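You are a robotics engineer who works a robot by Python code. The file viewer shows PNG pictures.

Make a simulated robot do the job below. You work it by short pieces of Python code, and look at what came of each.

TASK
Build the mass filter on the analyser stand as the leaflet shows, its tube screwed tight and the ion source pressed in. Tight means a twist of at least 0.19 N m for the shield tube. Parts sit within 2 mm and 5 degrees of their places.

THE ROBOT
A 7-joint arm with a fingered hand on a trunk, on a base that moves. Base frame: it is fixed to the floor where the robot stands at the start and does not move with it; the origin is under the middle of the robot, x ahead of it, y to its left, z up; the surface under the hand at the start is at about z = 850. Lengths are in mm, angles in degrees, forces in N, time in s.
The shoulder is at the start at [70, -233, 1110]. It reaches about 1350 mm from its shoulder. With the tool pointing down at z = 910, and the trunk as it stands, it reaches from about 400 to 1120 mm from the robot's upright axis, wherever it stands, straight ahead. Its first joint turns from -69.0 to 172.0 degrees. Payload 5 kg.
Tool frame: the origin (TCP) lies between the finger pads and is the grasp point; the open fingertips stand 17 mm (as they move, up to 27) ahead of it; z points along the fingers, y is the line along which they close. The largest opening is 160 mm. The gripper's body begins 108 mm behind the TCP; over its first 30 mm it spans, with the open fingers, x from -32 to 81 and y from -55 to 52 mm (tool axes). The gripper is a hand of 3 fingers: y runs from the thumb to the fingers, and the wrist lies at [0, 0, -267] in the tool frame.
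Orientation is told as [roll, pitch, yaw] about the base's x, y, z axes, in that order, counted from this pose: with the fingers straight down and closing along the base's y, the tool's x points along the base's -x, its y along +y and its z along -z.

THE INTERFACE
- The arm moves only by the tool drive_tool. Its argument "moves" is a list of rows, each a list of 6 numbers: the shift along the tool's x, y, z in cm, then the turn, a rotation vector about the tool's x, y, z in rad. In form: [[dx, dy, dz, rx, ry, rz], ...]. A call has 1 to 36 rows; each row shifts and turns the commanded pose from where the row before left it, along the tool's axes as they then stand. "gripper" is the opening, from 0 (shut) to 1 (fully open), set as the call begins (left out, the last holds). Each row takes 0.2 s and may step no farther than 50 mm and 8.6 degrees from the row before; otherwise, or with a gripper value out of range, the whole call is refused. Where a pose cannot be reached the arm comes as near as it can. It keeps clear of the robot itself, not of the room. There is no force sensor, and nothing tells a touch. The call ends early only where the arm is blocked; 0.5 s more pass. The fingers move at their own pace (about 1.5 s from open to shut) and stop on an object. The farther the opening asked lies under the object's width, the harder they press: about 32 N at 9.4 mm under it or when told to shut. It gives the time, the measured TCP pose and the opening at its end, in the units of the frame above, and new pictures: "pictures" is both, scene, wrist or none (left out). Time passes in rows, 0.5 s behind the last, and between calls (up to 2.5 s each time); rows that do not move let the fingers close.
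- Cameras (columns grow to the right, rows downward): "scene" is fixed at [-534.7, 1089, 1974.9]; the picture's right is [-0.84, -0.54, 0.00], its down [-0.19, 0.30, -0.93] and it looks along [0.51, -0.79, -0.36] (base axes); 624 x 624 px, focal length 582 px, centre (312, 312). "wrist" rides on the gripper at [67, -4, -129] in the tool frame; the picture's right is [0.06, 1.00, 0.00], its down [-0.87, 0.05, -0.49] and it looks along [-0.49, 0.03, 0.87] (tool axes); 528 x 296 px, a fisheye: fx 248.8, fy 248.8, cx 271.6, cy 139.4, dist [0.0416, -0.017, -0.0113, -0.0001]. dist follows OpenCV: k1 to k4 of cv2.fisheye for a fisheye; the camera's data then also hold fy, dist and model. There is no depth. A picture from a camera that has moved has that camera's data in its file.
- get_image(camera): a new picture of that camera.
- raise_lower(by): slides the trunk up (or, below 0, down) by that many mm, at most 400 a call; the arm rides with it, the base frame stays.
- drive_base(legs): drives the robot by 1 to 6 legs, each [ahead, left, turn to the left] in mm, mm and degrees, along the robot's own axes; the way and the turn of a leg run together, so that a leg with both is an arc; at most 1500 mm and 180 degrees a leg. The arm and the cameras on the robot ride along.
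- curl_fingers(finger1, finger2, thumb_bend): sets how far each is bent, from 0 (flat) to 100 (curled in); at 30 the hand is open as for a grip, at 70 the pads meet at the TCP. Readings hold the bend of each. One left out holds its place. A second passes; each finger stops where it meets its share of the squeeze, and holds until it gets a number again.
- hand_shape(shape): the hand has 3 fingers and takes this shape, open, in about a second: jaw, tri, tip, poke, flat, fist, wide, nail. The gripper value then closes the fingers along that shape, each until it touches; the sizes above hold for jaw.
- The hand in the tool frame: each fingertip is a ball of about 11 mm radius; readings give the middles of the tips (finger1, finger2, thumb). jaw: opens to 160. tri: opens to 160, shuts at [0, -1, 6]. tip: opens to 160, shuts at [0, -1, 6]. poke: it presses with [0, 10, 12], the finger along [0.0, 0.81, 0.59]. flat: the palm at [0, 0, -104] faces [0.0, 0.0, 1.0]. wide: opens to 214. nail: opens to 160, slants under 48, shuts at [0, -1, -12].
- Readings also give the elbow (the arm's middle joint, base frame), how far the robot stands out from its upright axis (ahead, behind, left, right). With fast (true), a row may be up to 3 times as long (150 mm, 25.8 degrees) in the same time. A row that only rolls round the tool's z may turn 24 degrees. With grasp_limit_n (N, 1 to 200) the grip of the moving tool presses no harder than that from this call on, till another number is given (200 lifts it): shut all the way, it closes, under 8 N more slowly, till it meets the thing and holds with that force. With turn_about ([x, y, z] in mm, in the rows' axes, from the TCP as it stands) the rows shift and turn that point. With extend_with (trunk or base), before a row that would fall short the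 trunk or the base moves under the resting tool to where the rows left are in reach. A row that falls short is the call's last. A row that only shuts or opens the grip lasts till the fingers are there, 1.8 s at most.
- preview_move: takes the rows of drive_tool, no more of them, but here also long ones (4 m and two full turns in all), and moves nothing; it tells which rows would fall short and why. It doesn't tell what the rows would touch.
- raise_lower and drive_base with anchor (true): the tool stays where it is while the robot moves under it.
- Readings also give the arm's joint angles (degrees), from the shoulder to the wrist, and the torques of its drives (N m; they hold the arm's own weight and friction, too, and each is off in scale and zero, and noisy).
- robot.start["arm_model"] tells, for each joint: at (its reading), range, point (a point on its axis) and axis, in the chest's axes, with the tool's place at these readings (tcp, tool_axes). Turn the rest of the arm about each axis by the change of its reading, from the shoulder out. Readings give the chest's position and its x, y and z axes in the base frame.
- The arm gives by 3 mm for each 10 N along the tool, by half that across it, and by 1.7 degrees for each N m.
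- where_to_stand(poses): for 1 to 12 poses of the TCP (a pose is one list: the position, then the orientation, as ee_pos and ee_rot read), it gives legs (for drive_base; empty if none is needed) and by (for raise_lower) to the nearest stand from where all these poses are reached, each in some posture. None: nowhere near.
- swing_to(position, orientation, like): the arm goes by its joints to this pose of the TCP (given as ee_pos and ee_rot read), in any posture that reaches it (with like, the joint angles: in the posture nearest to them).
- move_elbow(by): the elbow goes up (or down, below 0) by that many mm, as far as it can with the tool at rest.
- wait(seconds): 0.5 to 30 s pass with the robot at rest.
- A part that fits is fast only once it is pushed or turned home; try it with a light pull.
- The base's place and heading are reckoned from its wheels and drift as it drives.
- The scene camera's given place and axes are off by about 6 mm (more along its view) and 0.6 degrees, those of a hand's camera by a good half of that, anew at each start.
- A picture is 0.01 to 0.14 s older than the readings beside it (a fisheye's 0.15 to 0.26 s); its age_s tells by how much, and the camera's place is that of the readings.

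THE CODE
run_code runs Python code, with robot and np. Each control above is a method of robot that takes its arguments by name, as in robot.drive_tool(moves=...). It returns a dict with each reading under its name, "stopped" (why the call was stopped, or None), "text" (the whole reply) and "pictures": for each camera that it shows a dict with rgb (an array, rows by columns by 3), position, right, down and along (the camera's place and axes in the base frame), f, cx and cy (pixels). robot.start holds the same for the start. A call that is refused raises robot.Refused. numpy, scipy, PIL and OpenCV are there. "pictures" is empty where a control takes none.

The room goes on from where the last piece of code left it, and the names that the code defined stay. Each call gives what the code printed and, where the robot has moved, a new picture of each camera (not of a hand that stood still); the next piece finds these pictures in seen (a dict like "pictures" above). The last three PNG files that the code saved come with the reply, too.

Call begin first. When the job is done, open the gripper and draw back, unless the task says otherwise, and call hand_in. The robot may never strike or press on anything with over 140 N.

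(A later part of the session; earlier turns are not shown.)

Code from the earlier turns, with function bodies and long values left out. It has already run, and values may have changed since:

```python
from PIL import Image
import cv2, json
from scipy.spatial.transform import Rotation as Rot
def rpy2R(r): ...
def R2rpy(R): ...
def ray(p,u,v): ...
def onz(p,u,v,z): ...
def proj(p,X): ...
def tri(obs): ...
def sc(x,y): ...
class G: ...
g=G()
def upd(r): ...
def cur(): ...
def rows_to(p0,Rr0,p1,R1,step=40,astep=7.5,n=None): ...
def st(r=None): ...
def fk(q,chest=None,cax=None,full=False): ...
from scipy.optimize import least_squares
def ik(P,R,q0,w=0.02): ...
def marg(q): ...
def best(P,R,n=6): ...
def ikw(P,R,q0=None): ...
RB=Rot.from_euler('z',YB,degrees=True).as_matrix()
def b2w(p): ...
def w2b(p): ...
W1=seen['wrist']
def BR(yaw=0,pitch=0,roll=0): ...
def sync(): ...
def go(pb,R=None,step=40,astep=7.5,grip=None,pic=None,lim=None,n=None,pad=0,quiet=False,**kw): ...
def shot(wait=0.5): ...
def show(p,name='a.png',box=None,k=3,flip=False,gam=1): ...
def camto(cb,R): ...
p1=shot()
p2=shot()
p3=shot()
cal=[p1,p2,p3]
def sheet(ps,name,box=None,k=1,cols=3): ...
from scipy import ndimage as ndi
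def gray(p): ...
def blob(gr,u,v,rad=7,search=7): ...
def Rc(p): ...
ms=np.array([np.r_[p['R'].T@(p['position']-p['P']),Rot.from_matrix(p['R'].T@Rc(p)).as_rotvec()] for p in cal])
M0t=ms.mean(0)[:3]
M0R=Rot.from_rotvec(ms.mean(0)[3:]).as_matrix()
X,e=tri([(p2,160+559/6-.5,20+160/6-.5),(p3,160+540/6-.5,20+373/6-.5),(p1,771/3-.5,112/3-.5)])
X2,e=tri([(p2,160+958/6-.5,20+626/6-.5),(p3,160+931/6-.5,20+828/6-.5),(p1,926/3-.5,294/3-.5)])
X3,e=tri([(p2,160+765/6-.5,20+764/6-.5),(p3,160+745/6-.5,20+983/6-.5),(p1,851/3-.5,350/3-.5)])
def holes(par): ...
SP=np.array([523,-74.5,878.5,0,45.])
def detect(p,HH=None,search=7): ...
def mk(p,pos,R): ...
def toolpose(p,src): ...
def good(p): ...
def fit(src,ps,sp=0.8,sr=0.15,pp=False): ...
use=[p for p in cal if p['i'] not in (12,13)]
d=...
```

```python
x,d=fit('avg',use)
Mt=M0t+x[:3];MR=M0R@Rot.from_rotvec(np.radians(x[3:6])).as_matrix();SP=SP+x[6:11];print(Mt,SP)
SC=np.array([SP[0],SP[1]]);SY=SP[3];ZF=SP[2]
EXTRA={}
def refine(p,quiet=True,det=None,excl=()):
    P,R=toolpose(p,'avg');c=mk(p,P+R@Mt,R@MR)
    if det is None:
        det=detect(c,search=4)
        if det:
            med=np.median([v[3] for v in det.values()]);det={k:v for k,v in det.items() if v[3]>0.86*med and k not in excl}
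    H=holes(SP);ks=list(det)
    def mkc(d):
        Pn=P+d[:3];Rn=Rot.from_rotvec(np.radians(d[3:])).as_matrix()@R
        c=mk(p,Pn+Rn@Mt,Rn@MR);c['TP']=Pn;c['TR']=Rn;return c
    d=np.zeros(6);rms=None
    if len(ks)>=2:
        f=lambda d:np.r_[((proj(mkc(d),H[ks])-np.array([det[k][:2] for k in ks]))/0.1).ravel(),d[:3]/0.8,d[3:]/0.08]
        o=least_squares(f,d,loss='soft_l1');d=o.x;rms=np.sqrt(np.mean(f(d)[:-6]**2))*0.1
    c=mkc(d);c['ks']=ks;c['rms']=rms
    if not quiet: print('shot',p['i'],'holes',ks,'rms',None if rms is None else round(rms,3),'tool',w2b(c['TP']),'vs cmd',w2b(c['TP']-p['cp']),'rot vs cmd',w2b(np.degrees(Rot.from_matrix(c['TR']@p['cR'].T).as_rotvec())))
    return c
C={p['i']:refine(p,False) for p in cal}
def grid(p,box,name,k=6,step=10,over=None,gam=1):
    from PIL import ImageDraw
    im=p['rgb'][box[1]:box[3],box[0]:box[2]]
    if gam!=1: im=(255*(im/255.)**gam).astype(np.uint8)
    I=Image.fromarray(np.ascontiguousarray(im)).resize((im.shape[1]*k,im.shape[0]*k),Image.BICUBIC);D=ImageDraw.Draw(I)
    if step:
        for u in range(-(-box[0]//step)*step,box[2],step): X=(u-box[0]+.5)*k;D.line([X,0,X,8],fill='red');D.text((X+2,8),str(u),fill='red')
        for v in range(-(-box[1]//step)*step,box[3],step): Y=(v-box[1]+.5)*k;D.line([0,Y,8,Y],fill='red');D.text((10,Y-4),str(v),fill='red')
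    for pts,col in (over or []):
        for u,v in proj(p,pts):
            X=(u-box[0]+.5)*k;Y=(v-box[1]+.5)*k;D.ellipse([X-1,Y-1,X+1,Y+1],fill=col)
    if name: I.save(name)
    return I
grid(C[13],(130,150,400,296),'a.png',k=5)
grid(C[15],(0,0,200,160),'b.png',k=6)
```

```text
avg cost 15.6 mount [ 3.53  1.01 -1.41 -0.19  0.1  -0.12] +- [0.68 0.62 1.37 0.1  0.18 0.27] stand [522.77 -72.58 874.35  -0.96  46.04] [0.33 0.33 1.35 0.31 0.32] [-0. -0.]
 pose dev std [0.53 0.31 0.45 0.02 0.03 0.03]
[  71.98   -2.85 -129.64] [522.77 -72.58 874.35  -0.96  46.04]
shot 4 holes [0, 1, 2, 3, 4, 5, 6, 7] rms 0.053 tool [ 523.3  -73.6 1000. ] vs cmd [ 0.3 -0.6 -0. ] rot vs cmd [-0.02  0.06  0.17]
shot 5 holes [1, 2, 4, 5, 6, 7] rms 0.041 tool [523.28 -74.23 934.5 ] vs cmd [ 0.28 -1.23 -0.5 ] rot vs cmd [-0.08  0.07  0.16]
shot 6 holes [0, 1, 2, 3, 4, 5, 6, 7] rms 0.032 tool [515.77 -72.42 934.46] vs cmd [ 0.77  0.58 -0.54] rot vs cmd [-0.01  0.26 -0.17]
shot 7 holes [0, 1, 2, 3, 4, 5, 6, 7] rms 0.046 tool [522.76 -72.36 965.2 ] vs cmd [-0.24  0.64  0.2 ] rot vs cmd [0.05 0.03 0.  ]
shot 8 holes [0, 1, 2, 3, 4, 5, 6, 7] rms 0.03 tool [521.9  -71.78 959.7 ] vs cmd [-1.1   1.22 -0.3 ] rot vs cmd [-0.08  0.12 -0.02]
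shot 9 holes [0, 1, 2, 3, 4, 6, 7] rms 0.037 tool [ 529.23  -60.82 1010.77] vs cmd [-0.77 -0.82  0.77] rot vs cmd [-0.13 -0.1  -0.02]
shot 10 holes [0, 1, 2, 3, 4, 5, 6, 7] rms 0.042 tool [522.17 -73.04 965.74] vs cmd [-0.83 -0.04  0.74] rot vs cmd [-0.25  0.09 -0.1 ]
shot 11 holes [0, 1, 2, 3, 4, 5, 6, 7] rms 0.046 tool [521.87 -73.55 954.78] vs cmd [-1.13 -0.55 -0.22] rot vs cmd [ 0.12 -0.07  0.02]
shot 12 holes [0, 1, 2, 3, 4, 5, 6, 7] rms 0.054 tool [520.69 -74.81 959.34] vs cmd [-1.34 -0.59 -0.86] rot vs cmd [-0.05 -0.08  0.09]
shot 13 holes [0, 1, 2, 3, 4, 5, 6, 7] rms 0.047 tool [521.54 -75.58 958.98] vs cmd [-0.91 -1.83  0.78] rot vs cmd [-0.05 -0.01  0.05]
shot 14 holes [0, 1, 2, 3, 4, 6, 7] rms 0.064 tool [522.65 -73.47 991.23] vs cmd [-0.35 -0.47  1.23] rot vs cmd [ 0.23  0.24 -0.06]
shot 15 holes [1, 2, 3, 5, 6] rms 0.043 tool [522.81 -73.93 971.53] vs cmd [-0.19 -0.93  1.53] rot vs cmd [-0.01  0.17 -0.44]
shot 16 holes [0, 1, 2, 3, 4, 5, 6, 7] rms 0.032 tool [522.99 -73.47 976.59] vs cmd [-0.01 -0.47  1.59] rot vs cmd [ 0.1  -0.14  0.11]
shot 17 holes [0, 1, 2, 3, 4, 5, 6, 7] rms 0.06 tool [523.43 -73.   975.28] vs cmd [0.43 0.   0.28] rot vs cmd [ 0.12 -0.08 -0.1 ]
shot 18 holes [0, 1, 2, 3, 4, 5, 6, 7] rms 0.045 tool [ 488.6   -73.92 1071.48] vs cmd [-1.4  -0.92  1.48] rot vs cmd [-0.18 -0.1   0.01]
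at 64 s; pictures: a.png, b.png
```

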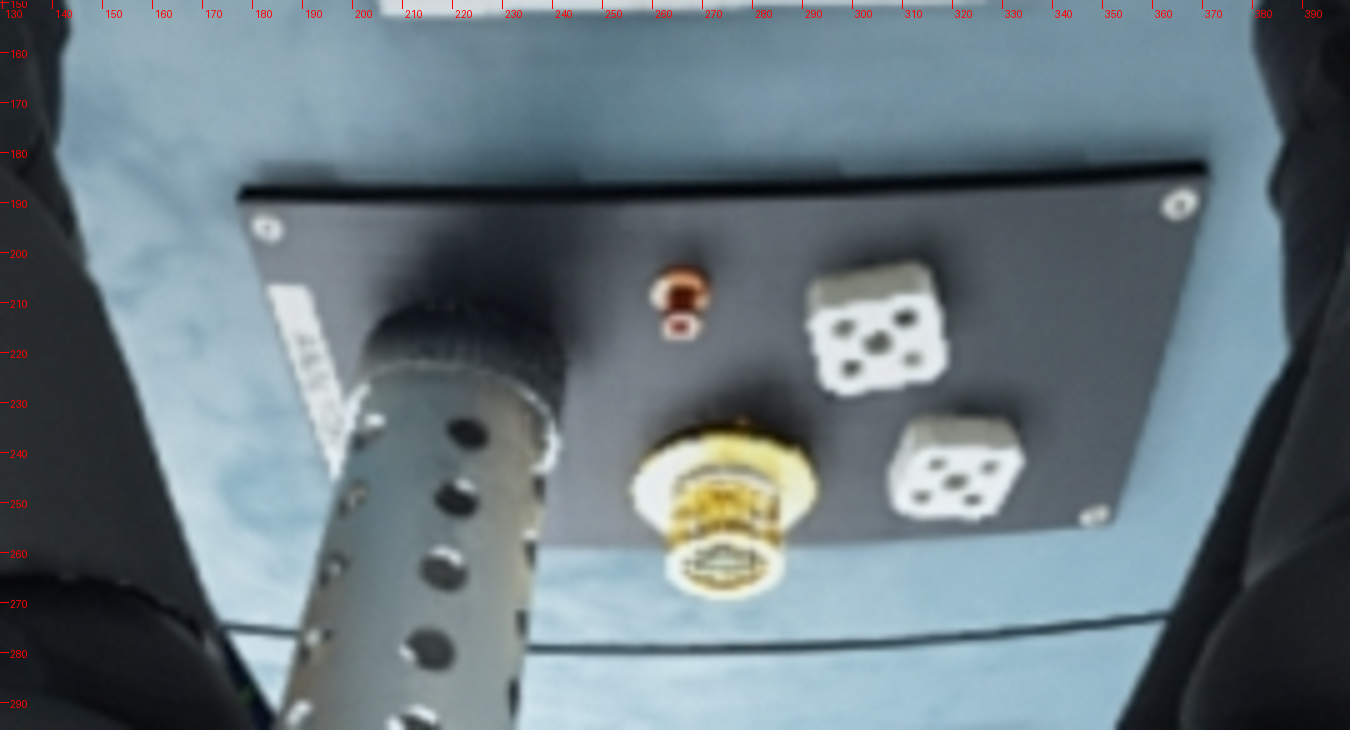

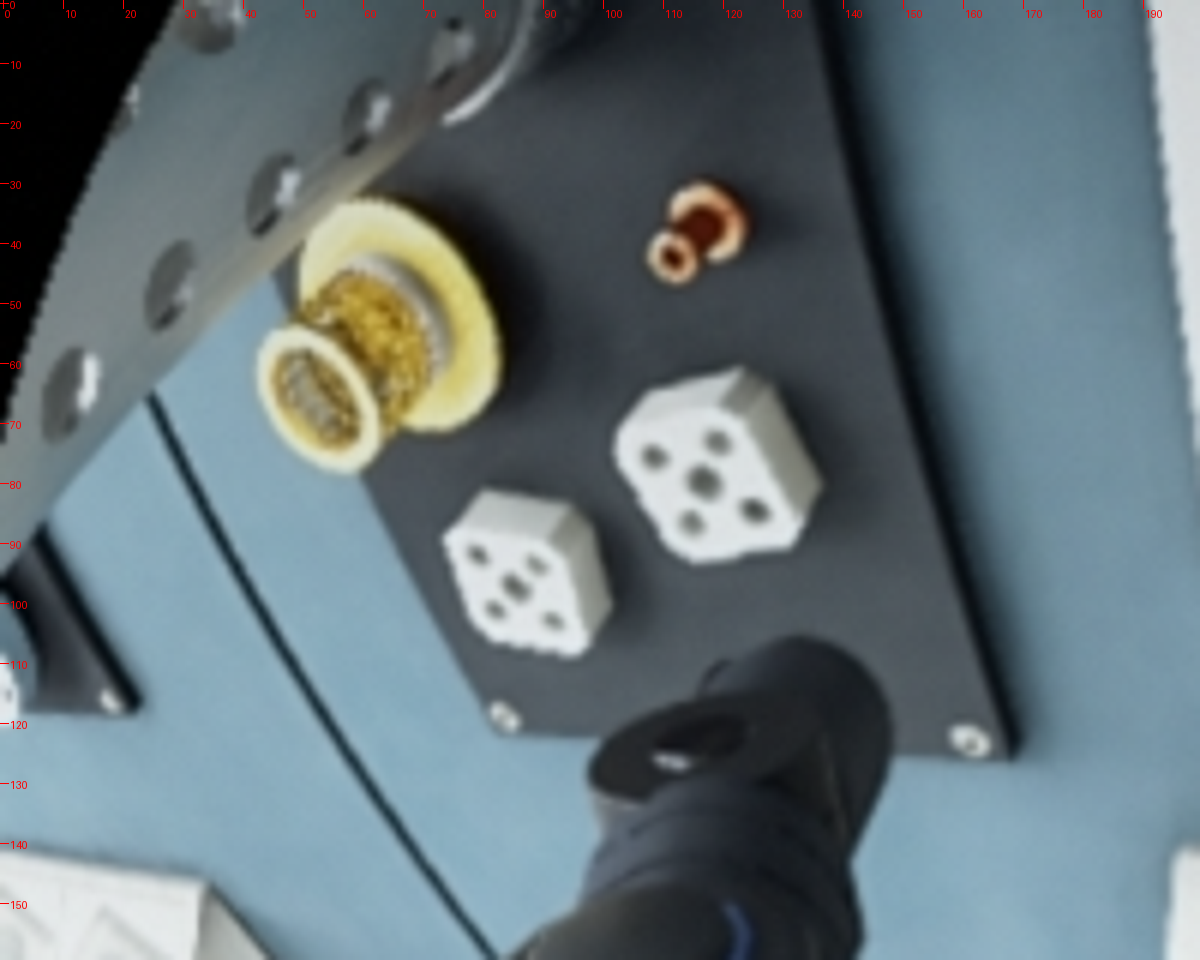

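```python
def px(box,k): return lambda x,y:(box[0]+x/k-.5,box[1]+y/k-.5)
fa=px((130,150),5);fb=px((0,0),6)
for n,a,b in [('cup top',(681,327),(673,257)),('spA ctr',(878,343),(704,482)),('spA h1',(843,327),(654,457)),('spA h2',(906,318),(755,510)),('spB ctr',(956,482),(516,587)),('src top',(725,567),(321,400)),('screw1',(1180,204),(969,741)),('screw2',(1095,516),(505,716))]:
    X,e=tri([(C[13],*fa(*a)),(C[15],*fb(*b))]);print(n,w2b(X),e)
grid(C[9],(180,80,400,260),'a.png',k=6)
grid(C[18],(340,0,528,170),'b.png',k=6)
grid(C[4],(340,0,528,170),'c.png',k=6)
```

```text
cup top [ 509.18 -230.37  872.08] [0.18, 0.18]
spA ctr [ 559.1  -245.21  866.83] [0.04, 0.04]
spA h1 [ 551.76 -250.71  862.81] [5.63, 5.63]
spA h2 [ 565.81 -235.88  867.23] [0.19, 0.19]
spB ctr [ 584.63 -307.76  866.68] [0.36, 0.36]
src top [ 516.81 -306.13  892.88] [0.57, 0.57]
screw1 [ 638.4  -214.08  855.96] [0.05, 0.05]
screw2 [ 635.88 -348.14  855.99] [0.6, 0.6]
at 64 s; pictures: a.png, b.png, c.png
```

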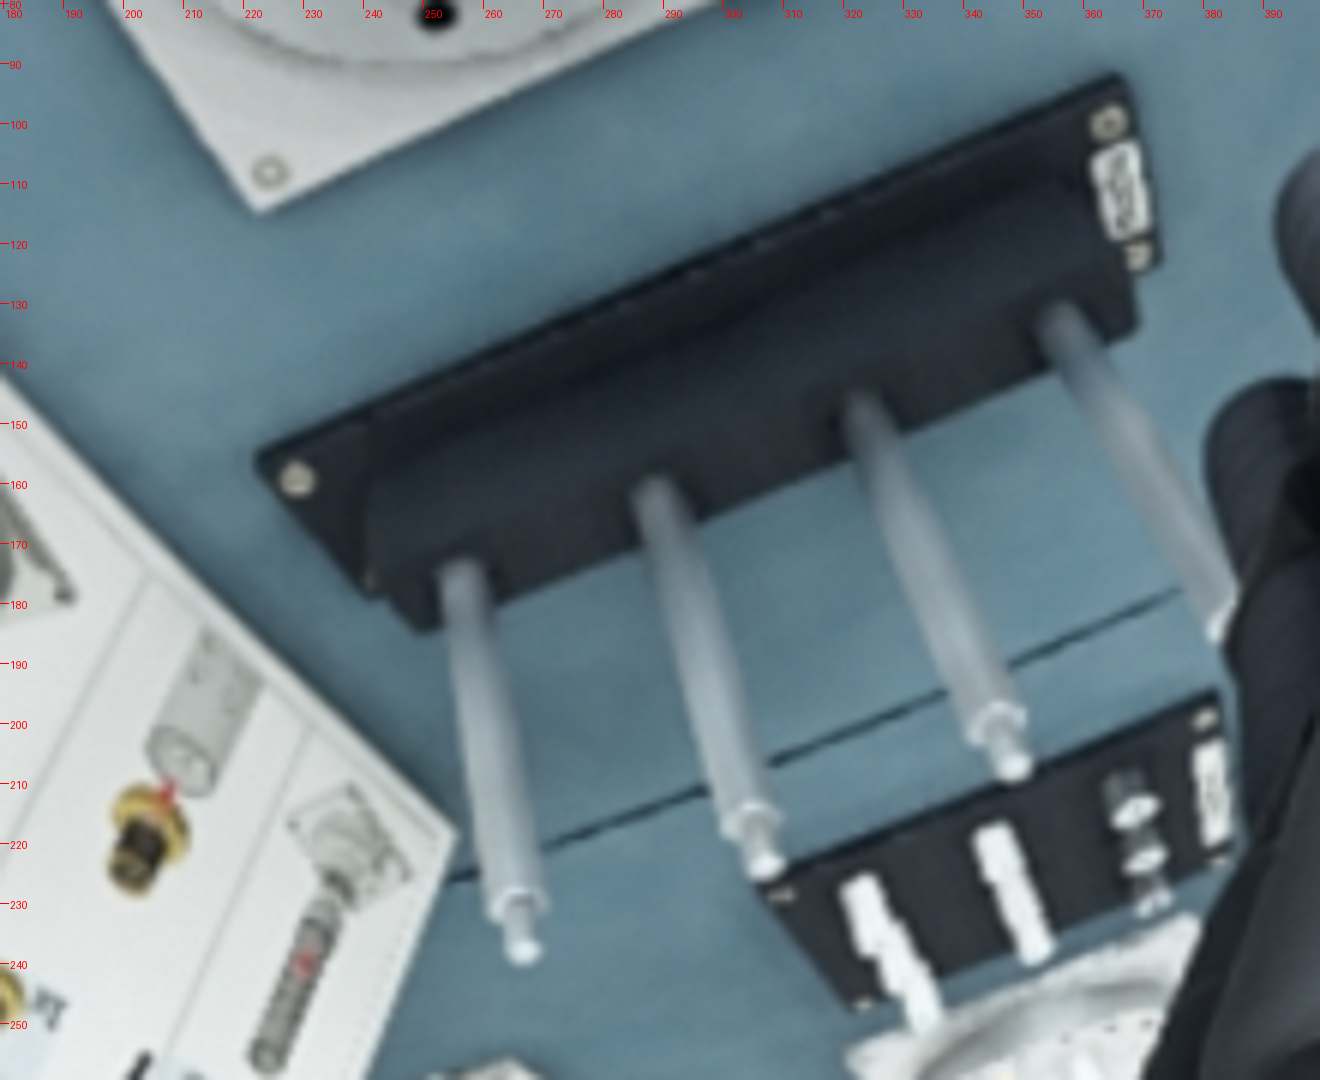

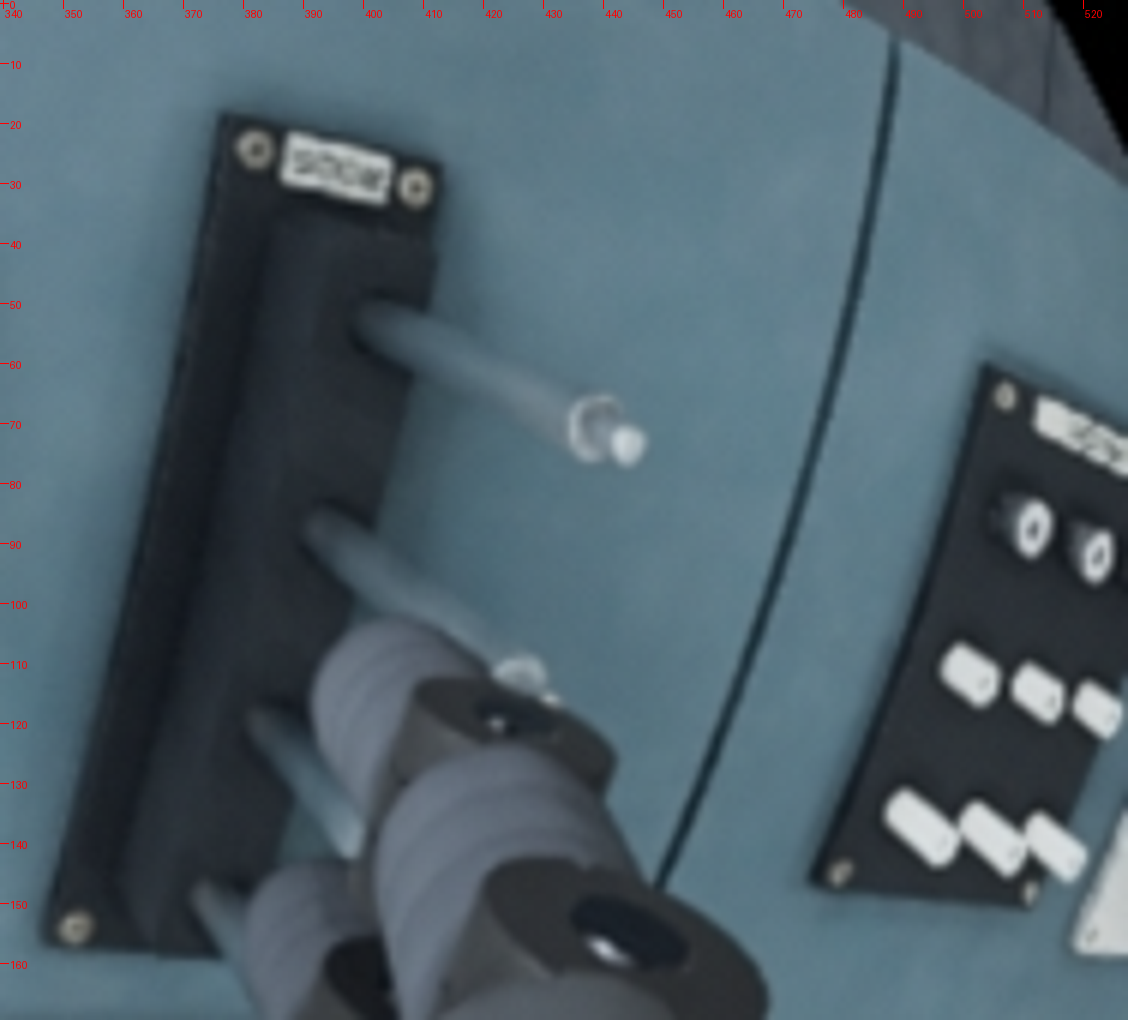

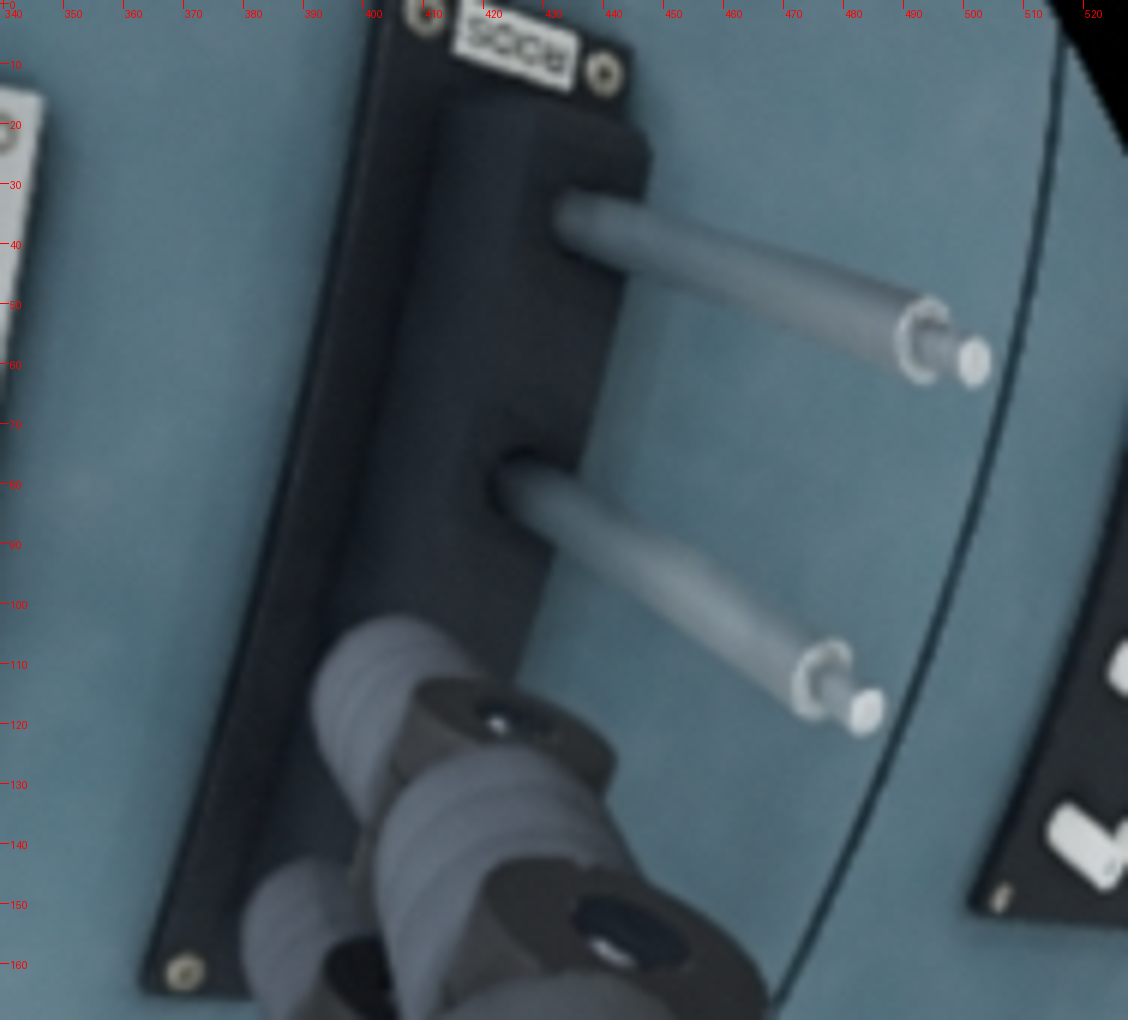

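```python
f9=px((180,80),6);fr=px((340,0),6)
print('rod1 pin',*[w2b(v) if i==0 else v for i,v in enumerate(tri([(C[18],*fr(627,443)),(C[4],*fr(973,361))]))])
print('rod1 sh',*[w2b(v) if i==0 else v for i,v in enumerate(tri([(C[18],*fr(597,428)),(C[4],*fr(925,340))]))])
print('rod2 pin',*[w2b(v) if i==0 else v for i,v in enumerate(tri([(C[9],*f9(1013,763)),(C[4],*fr(865,710))]))])
print('rod2 sh',*[w2b(v) if i==0 else v for i,v in enumerate(tri([(C[9],*f9(997,724)),(C[4],*fr(822,681))]))])
print('rod2 base',*[w2b(v) if i==0 else v for i,v in enumerate(tri([(C[9],*f9(868,412)),(C[4],*fr(528,490))]))])
print('screw',*[w2b(v) if i==0 else v for i,v in enumerate(tri([(C[9],*f9(297,480)),(C[4],*fr(185,972)),(C[18],*fr(76,927))]))])
from PIL import ImageDraw
def ortho(c,cen,z,half=30,k=12,gam=1,stretch=False,ticks=True):
    n=int(2*half*k);a=(np.arange(n)+.5)/k-half
    NN,TT=np.meshgrid(cen[0]+a,cen[1]+a,indexing='ij')  # rows: n grows downward; cols: t grows rightward
    P=np.stack([NN.ravel(),TT.ravel(),np.full(NN.size,z)],1)@RB.T
    uv=proj(c,P).reshape(n,n,2).astype(np.float32)
    im=cv2.remap(c['rgb'],uv[...,0],uv[...,1],cv2.INTER_CUBIC).astype(float)
    if stretch: lo,hi=np.percentile(im,[1,99.5]);im=np.clip((im-lo)/(hi-lo),0,1)*255
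    im=(255*(im/255.)**gam).astype(np.uint8)
    I=Image.fromarray(im)
    if ticks:
        D=ImageDraw.Draw(I)
        for m in range(-int(half),int(half)+1):
            X=(m+half)*k;L=10 if m%5==0 else 4
            D.line([X,0,X,L],fill='red');D.line([0,X,L,X],fill='red')
            if m%5==0: D.text((X-4,11),str(m),fill='red');D.text((12,X-5),str(m),fill='red')
        c0=half*k;D.line([c0-5,c0,c0+5,c0],fill='red');D.line([c0,c0-5,c0,c0+5],fill='red')
    return I
def tile(Is,name,cols=2):
    w=max(I.size[0] for I in Is);h=max(I.size[1] for I in Is);rows=-(-len(Is)//cols)
    T=Image.new('RGB',(w*cols,h*rows))
    for i,I in enumerate(Is): T.paste(I,((i%cols)*w,(i//cols)*h))
    T.save(name)
f2=px((160,20),6)
print('recess',w2b(tri([(C[5],*f2(669,586)),(C[6],*f2(645,727))])[0]))
tile([ortho(C[i],SC,910,28,9,stretch=True) for i in (5,6,7,8,11,15)],'a.png',3)
```

```text
rod1 pin [450.27  98.65 988.04] [0.09, 0.09]
rod1 sh [450.29  99.19 977.89] [0.08, 0.08]
rod2 pin [500.72  99.74 986.27] [0.23, 0.23]
rod2 sh [500.56  98.1  977.89] [0.12, 0.12]
rod2 base [499.74  98.68 890.88] [1.6, 1.6]
screw [632.84  74.59 855.98] [0.05, 0.13, 0.13]
recess [522.86 -72.83 907.05]
at 64 s; pictures: a.png
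```

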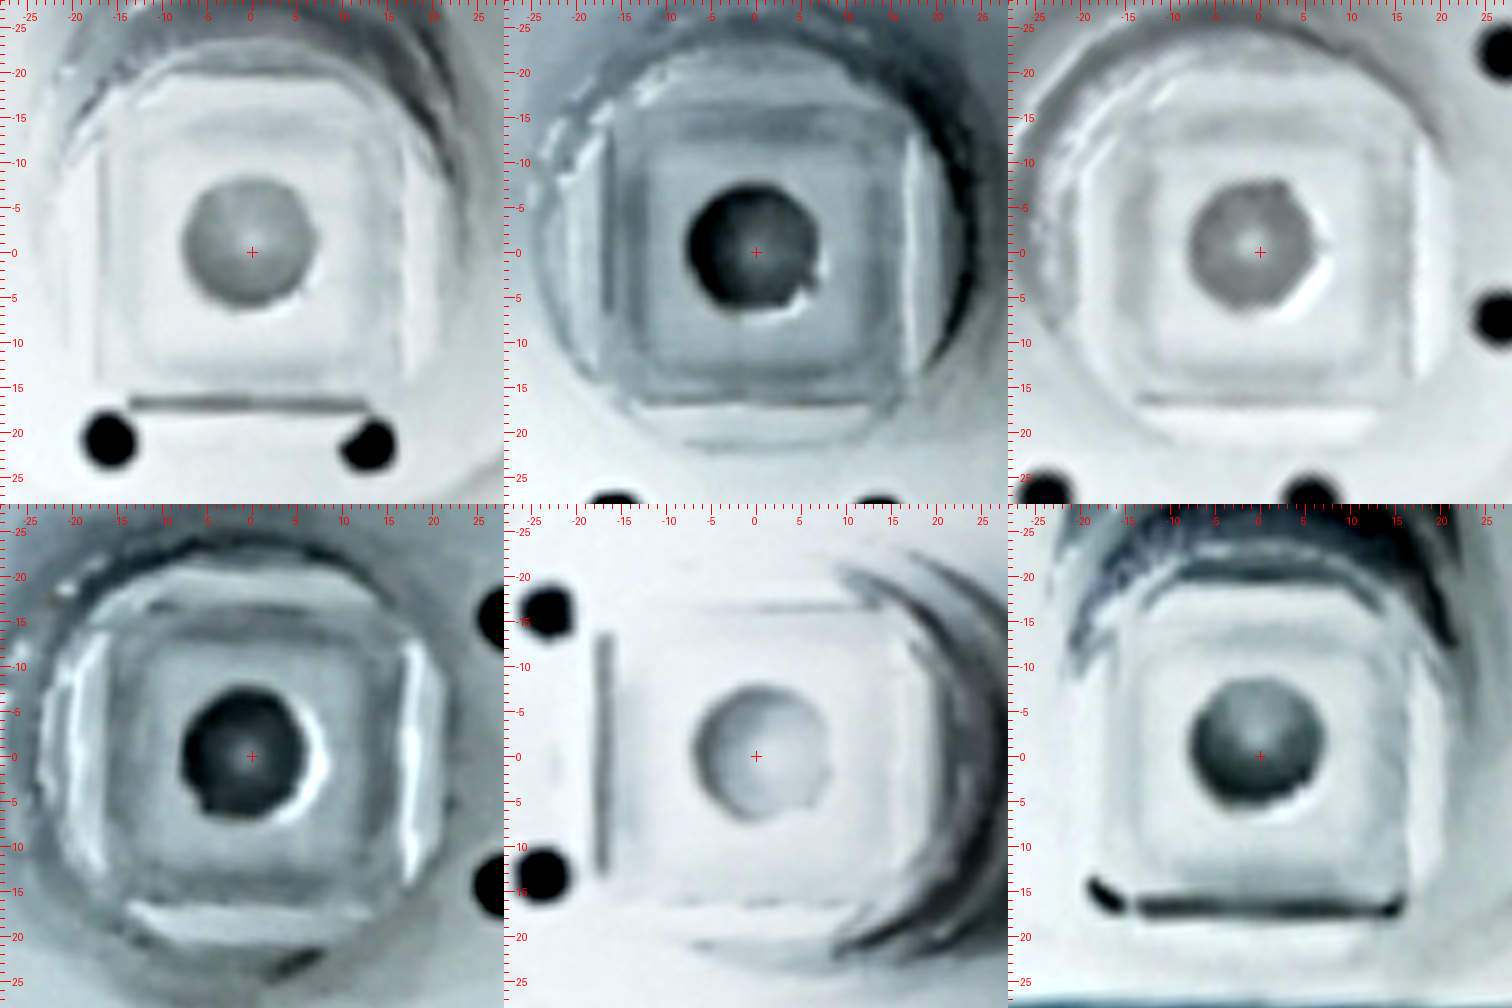

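```python
def grip(v,lim=None,rows=1):
    a=dict(moves=[[0]*6]*rows,gripper=float(v))
    if lim is not None:a['grasp_limit_n']=lim
    r=upd(robot.drive_tool(**a));print('grip',round(v,3),'w',r['width'],'tips',r['fingertips'],'bend',r['bend'],r['stopped']);return r
ps=[]
for sh in ('tip','nail','tri'):
    r=upd(robot.hand_shape(shape=sh));print(sh,r['width'],r['fingertips'])
    for w in (60,32,10,0):
        grip(w/160)
        if w in(32,10,0): ps.append(shot(0))
sheet(ps,'a.png',box=(120,40,440,296),k=2)
```

```text
tip 160.0 [[14.4, 90.1, 6.1], [-15.0, 89.8, 5.8], [-0.1, -91.6, 4.8]]
grip 0.375 w 60.2 tips [[15.2, 40.3, 6.1], [-14.7, 40.1, 6.0], [-0.5, -41.4, 5.5]] bend [55.0, 55.0, 55.0] None
grip 0.2 w 32.7 tips [[15.2, 25.3, 6.6], [-15.6, 25.5, 6.2], [-0.3, -26.4, 4.8]] bend [63.0, 63.0, 62.0] None
grip 0.062 w 8.8 tips [[15.3, 9.4, 3.3], [-14.6, 10.3, 4.1], [0.1, -9.4, 1.4]] bend [71.0, 71.0, 69.0] None
grip 0.0 w 0.1 tips [[15.1, 3.6, 3.6], [-14.3, 4.9, 4.1], [0.3, -4.4, 2.0]] bend [72.0, 72.0, 72.0] None
nail 159.1 [[14.7, 81.1, 9.7], [-14.9, 81.2, 9.9], [0.0, -87.7, 6.9]]
grip 0.375 w 59.4 tips [[15.2, 40.4, -3.5], [-15.5, 39.4, -2.5], [-0.1, -42.1, -3.8]] bend [57.0, 57.0, 42.0] None
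grip 0.2 w 32.4 tips [[15.0, 25.4, -11.7], [-15.4, 24.9, -12.3], [-0.5, -29.2, -14.1]] bend [68.0, 68.0, 52.0] None
grip 0.062 w 8.4 tips [[15.1, 13.3, -11.7], [-15.3, 13.9, -12.3], [0.1, -16.8, -13.2]] bend [73.0, 73.0, 59.0] None
grip 0.0 w 0.1 tips [[14.8, 5.1, -14.2], [-15.3, 4.9, -13.9], [0.1, -5.1, -16.5]] bend [76.0, 76.0, 85.0] None
tri 150.3 [[14.8, 84.2, 9.0], [-14.6, 83.6, 8.6], [0.1, -85.3, 7.7]]
grip 0.375 w 58.4 tips [[15.1, 39.2, 4.6], [-15.4, 38.9, 5.5], [0.2, -42.0, 5.6]] bend [56.0, 56.0, 55.0] None
grip 0.2 w 26.4 tips [[14.6, 21.5, 5.4], [-14.9, 21.3, 4.8], [-0.2, -21.6, 3.0]] bend [65.0, 65.0, 64.0] None
grip 0.062 w 9.4 tips [[15.2, 13.9, 6.4], [-15.3, 14.3, 5.6], [1.3, -15.2, 4.5]] bend [68.0, 68.0, 68.0] None
grip 0.0 w 0.0 tips [[14.6, 4.9, 4.4], [-14.9, 4.0, 5.3], [-0.2, -4.4, 3.4]] bend [72.0, 72.0, 71.0] None
at 86 s; pictures: scene, wrist, a.png
```

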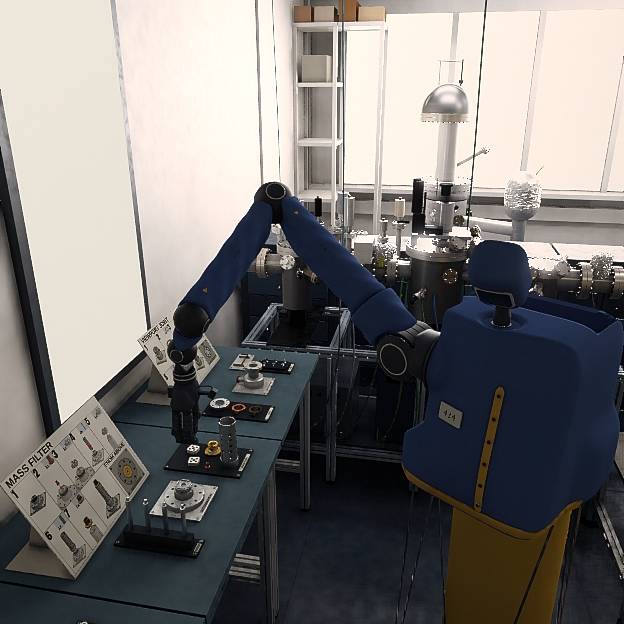

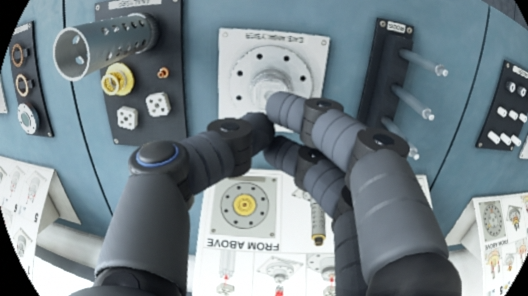

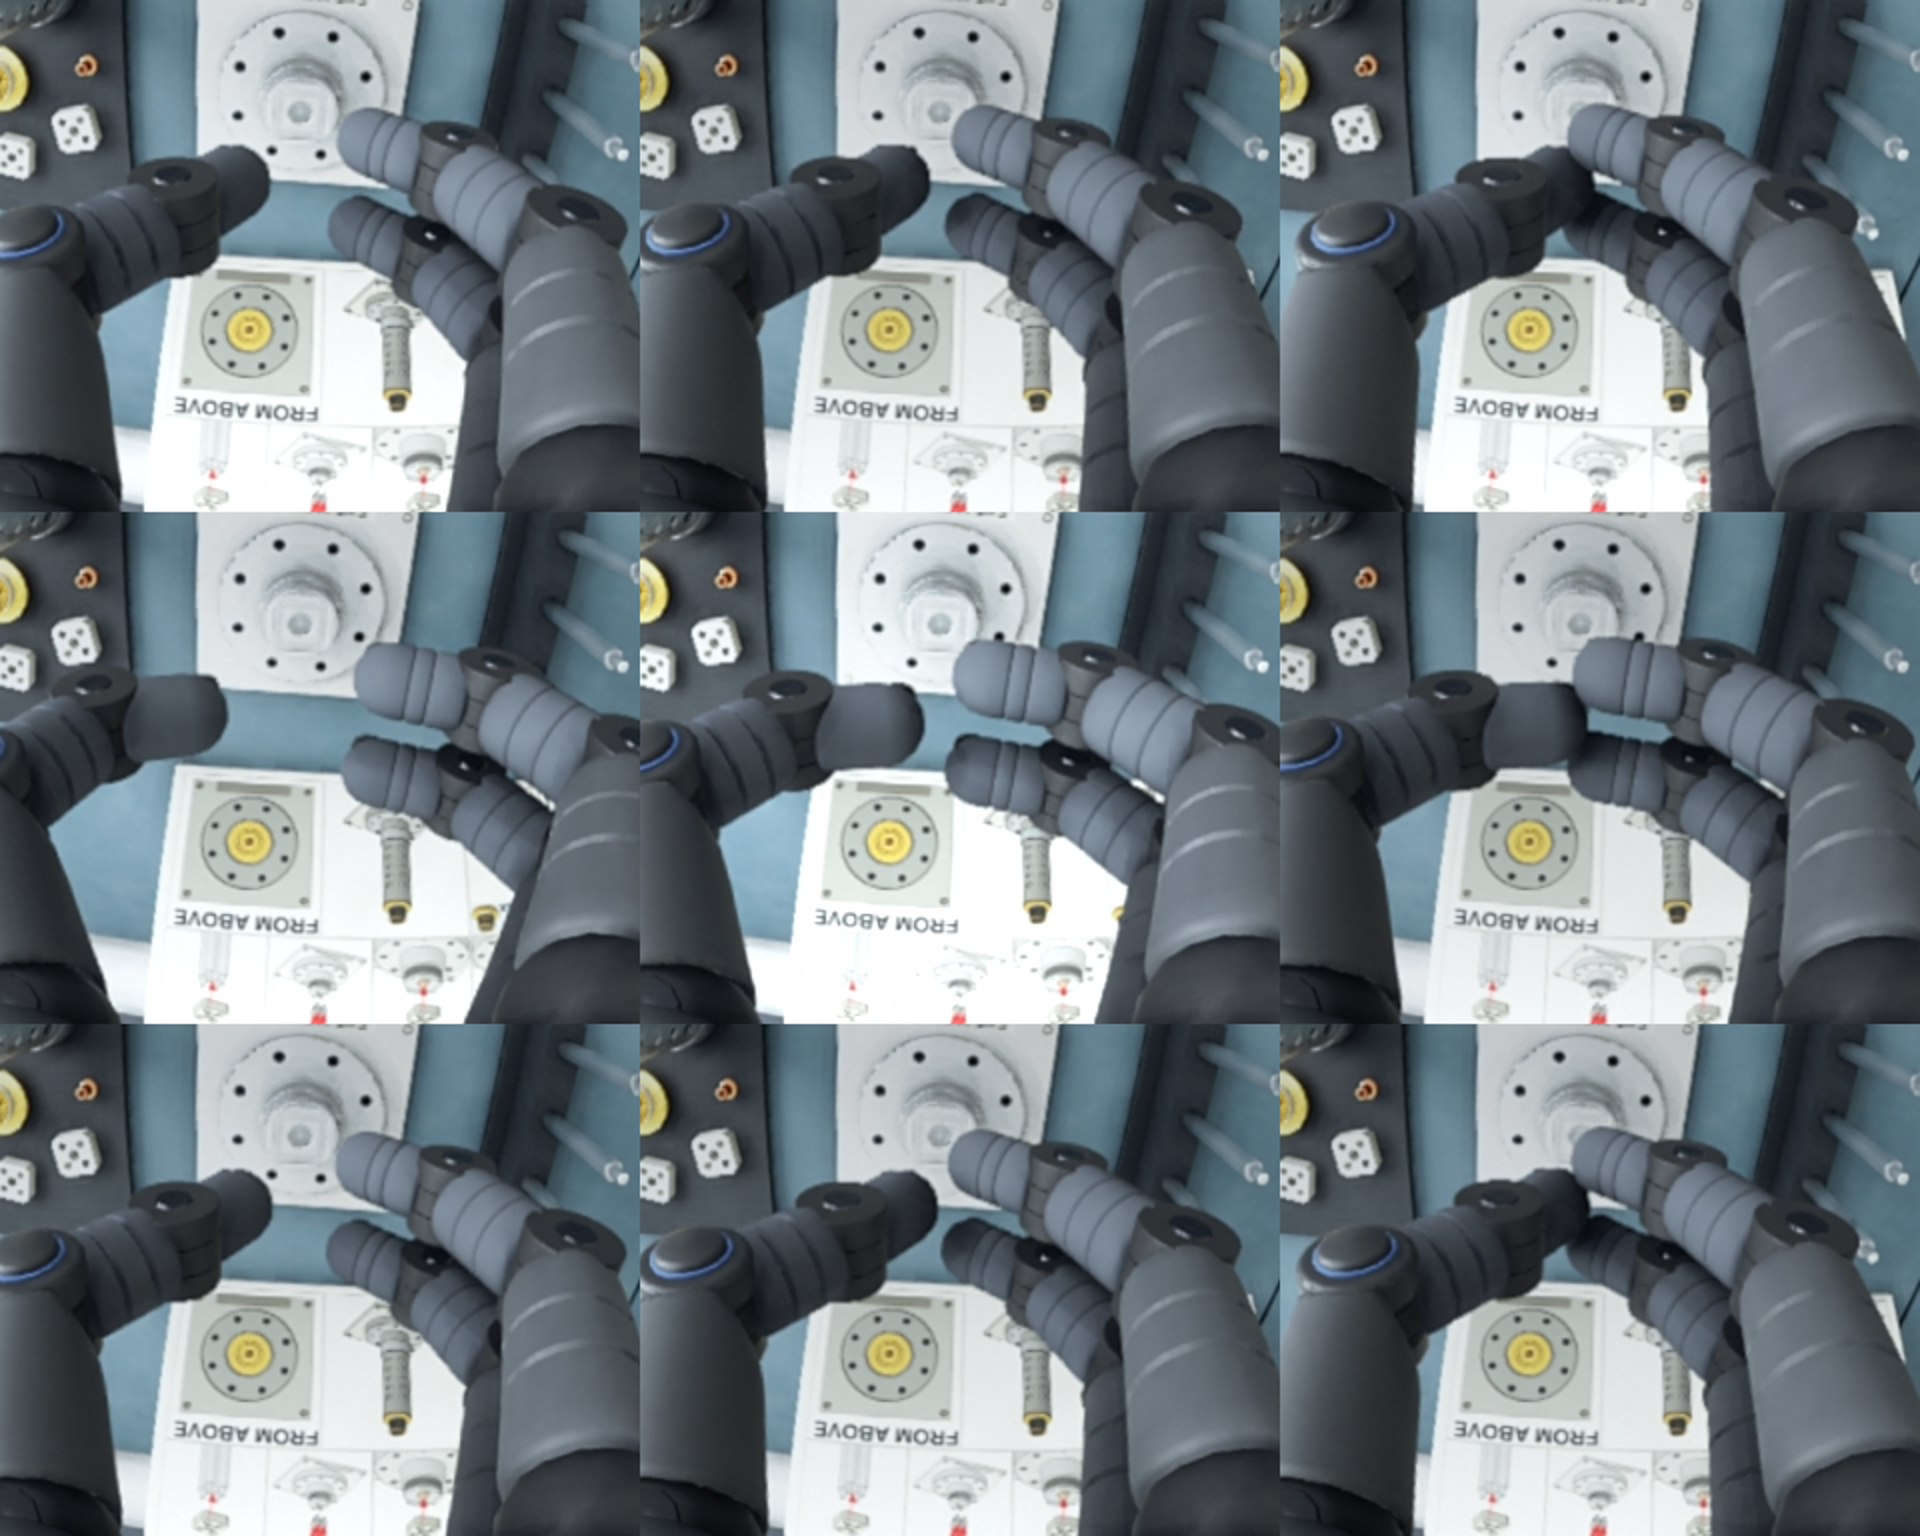

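```python
r=upd(robot.hand_shape(shape='jaw'))
C[1000]=refine(dict(W1,P=np.array([500.9,100.3,1219.7]),R=rpy2R([0.1,-0.2,22.8]),i=1000,cp=np.zeros(3),cR=np.eye(3)))
print(C[1000]['ks'])
grid(C[18],(30,0,220,150),'a.png',k=7)
grid(C[14],(150,110,400,296),'b.png',k=6)
```

```text
[0, 1, 2, 3, 4, 5, 6, 7]
at 87 s; pictures: scene, wrist, a.png, b.png
```

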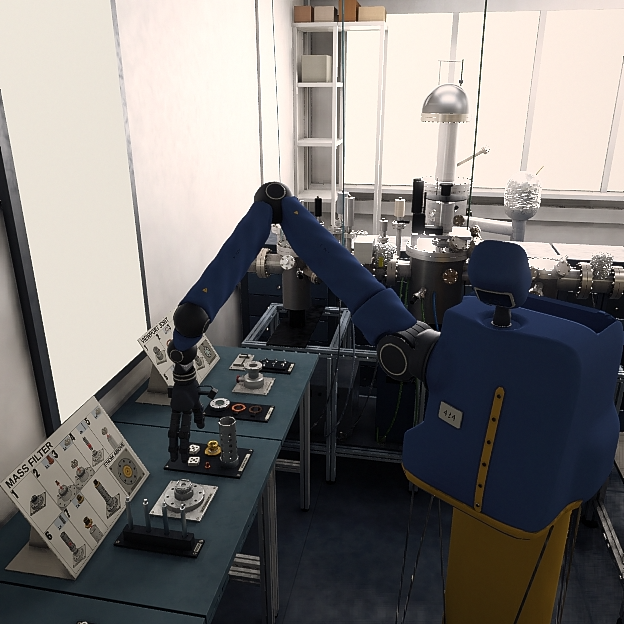

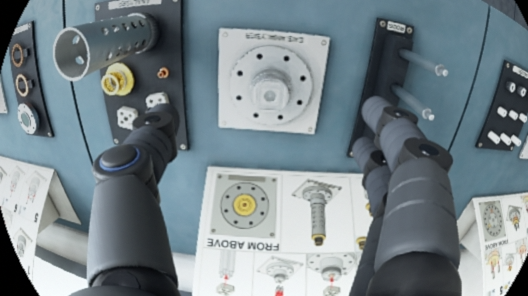

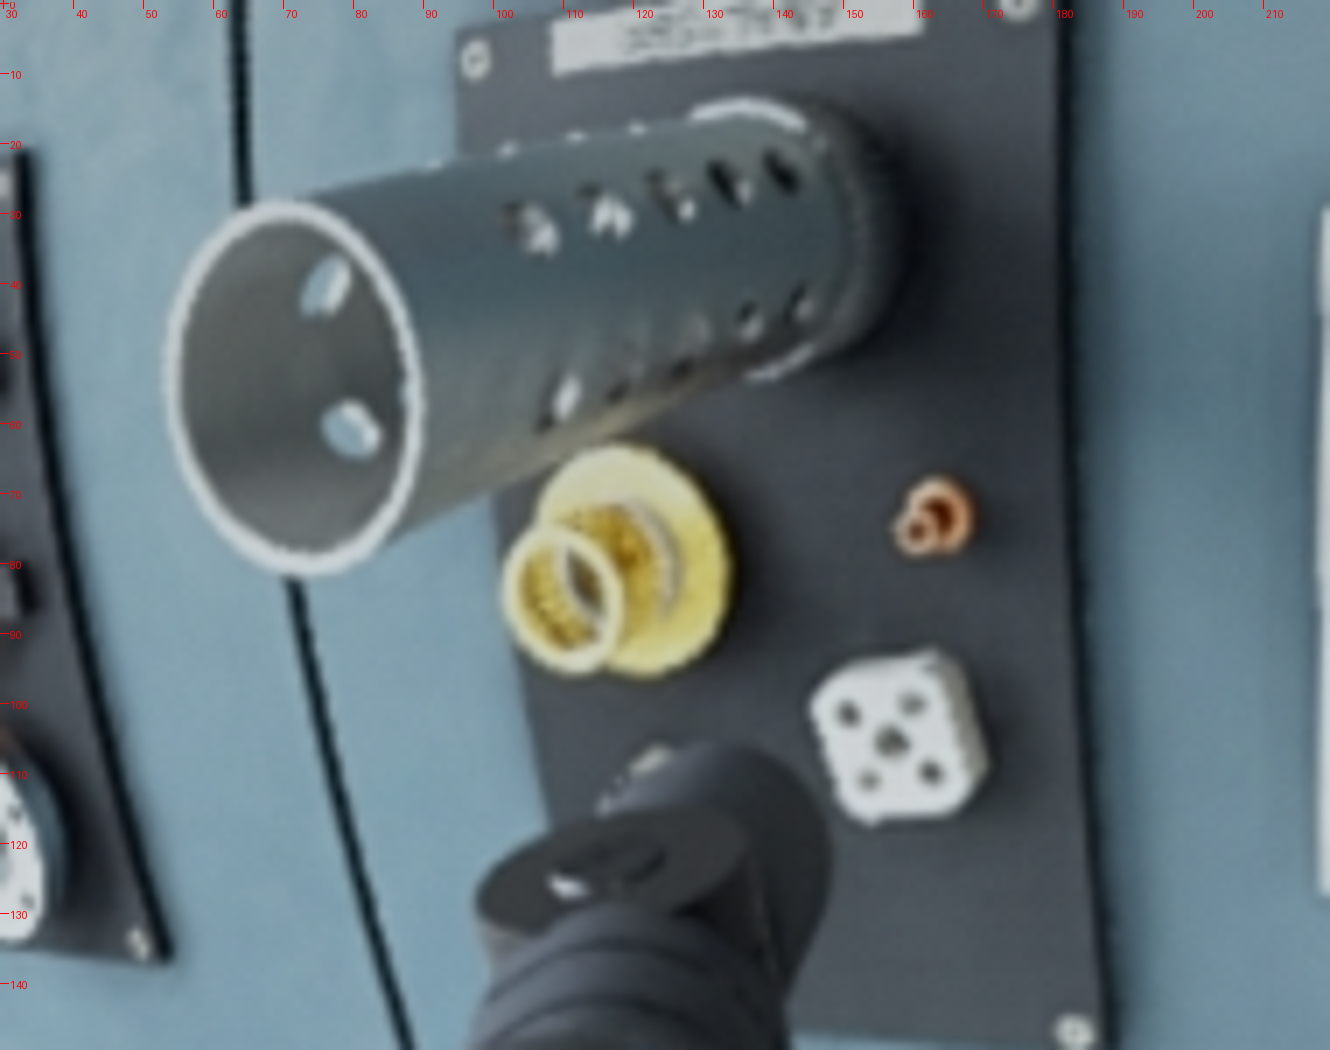

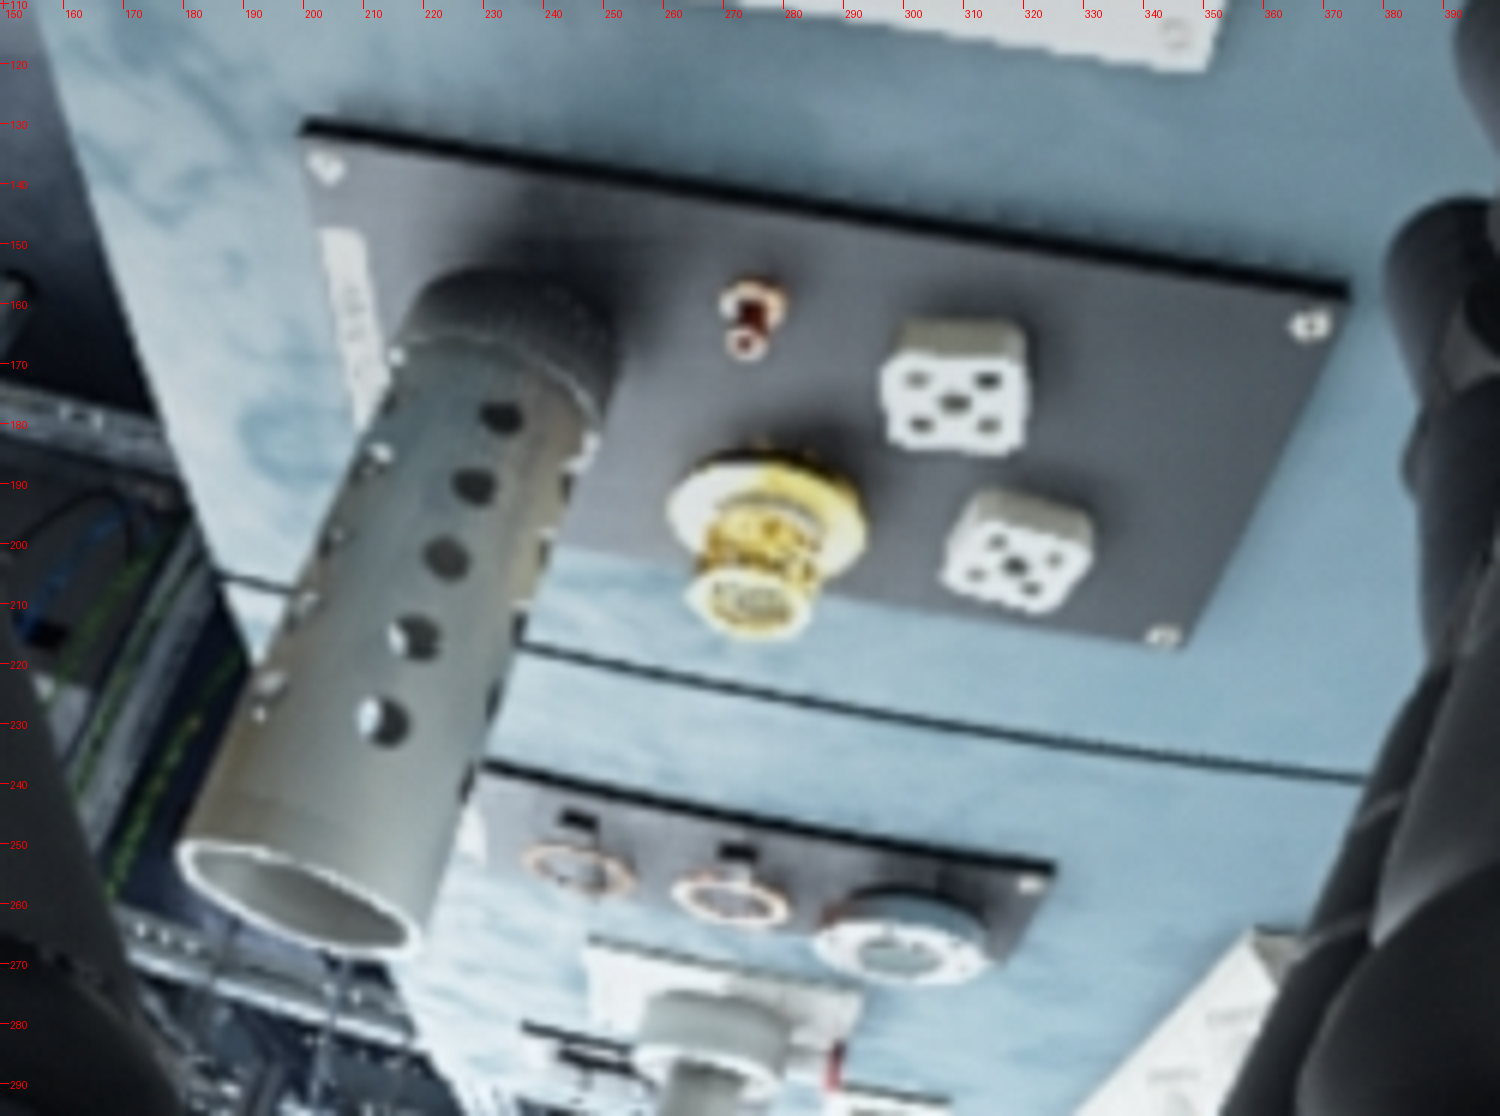

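```python
def circ(c,z,r,n=48,a0=0,a1=360):
    a=np.radians(np.linspace(a0,a1,n,endpoint=(a1-a0)<360));return np.stack([c[0]+r*np.cos(a),c[1]+r*np.sin(a),np.full(n,float(z))],1)@RB.T
def samp(gr,uv): return ndi.map_coordinates(gr,[uv[:,1],uv[:,0]],order=3,mode='nearest',prefilter=False)
def spl(im): return ndi.spline_filter(im.astype(float),order=3,mode='nearest')
from scipy.optimize import minimize
def fit_ridge(cs,x0,fixz=False):
    Gs=[spl(ndi.gaussian_filter(gray(c),0.7)) for c in cs]
    def f(x):
        z=x0[2] if fixz else x[2]
        return -sum(samp(G_,proj(c,circ(x[:2],z,x[3],90))).mean() for c,G_ in zip(cs,Gs))
    x0=np.array(x0,float);o=minimize(f,x0,method='Nelder-Mead',options=dict(initial_simplex=np.vstack([x0,x0+np.eye(4)*0.7]),xatol=.01,fatol=.001))
    return o.x,o.fun
X,e=tri([(C[18],*px((30,0),7)(293,388)),(C[14],*px((150,110),6)(300,900))]);print(w2b(X),e)
xt,fv=fit_ridge([C[18],C[14],C[1000]],list(w2b(X))+[23.5]);print(xt,fv)
print(g.last['width'],robot.wait(seconds=0.5)['width'])
go([540,-150,1100],BR(90));go([570,-250,1100],BR(180))
go([585,-265,1000],BR(180));pa=shot()
go([590,-265,920],BR(180));pb_=shot()
show(pa,'a.png');show(pb_,'b.png')
```

```text
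[ 446.75 -261.07 1011.85] [0.13, 0.13]
[ 447.03 -262.48 1012.19   24.83] -558.451648801023
159.4 160.0
t 90.4 at [ 540.22 -150.27 1100.6 ] err [ 0.22 -0.27  0.6 ] rot [-0.  -0.1  0. ] w 160.0 marg 13.0
t 93.3 at [ 569.67 -250.58 1101.3 ] err [-0.33 -0.58  1.3 ] rot [0.1 0.2 0.1] w 160.0 marg 10.0
t 95.0 at [ 585.87 -265.3  1000.7 ] err [ 0.87 -0.3   0.7 ] rot [ 0.1  0.3 -0.2] w 160.0 marg 18.0
t 96.7 at [ 590.63 -266.08  917.8 ] err [ 0.63 -1.08 -2.2 ] rot [ 0.1  0.3 -0.2] w 160.0 marg 25.0
at 97 s; pictures: scene, wrist, a.png, b.png
```

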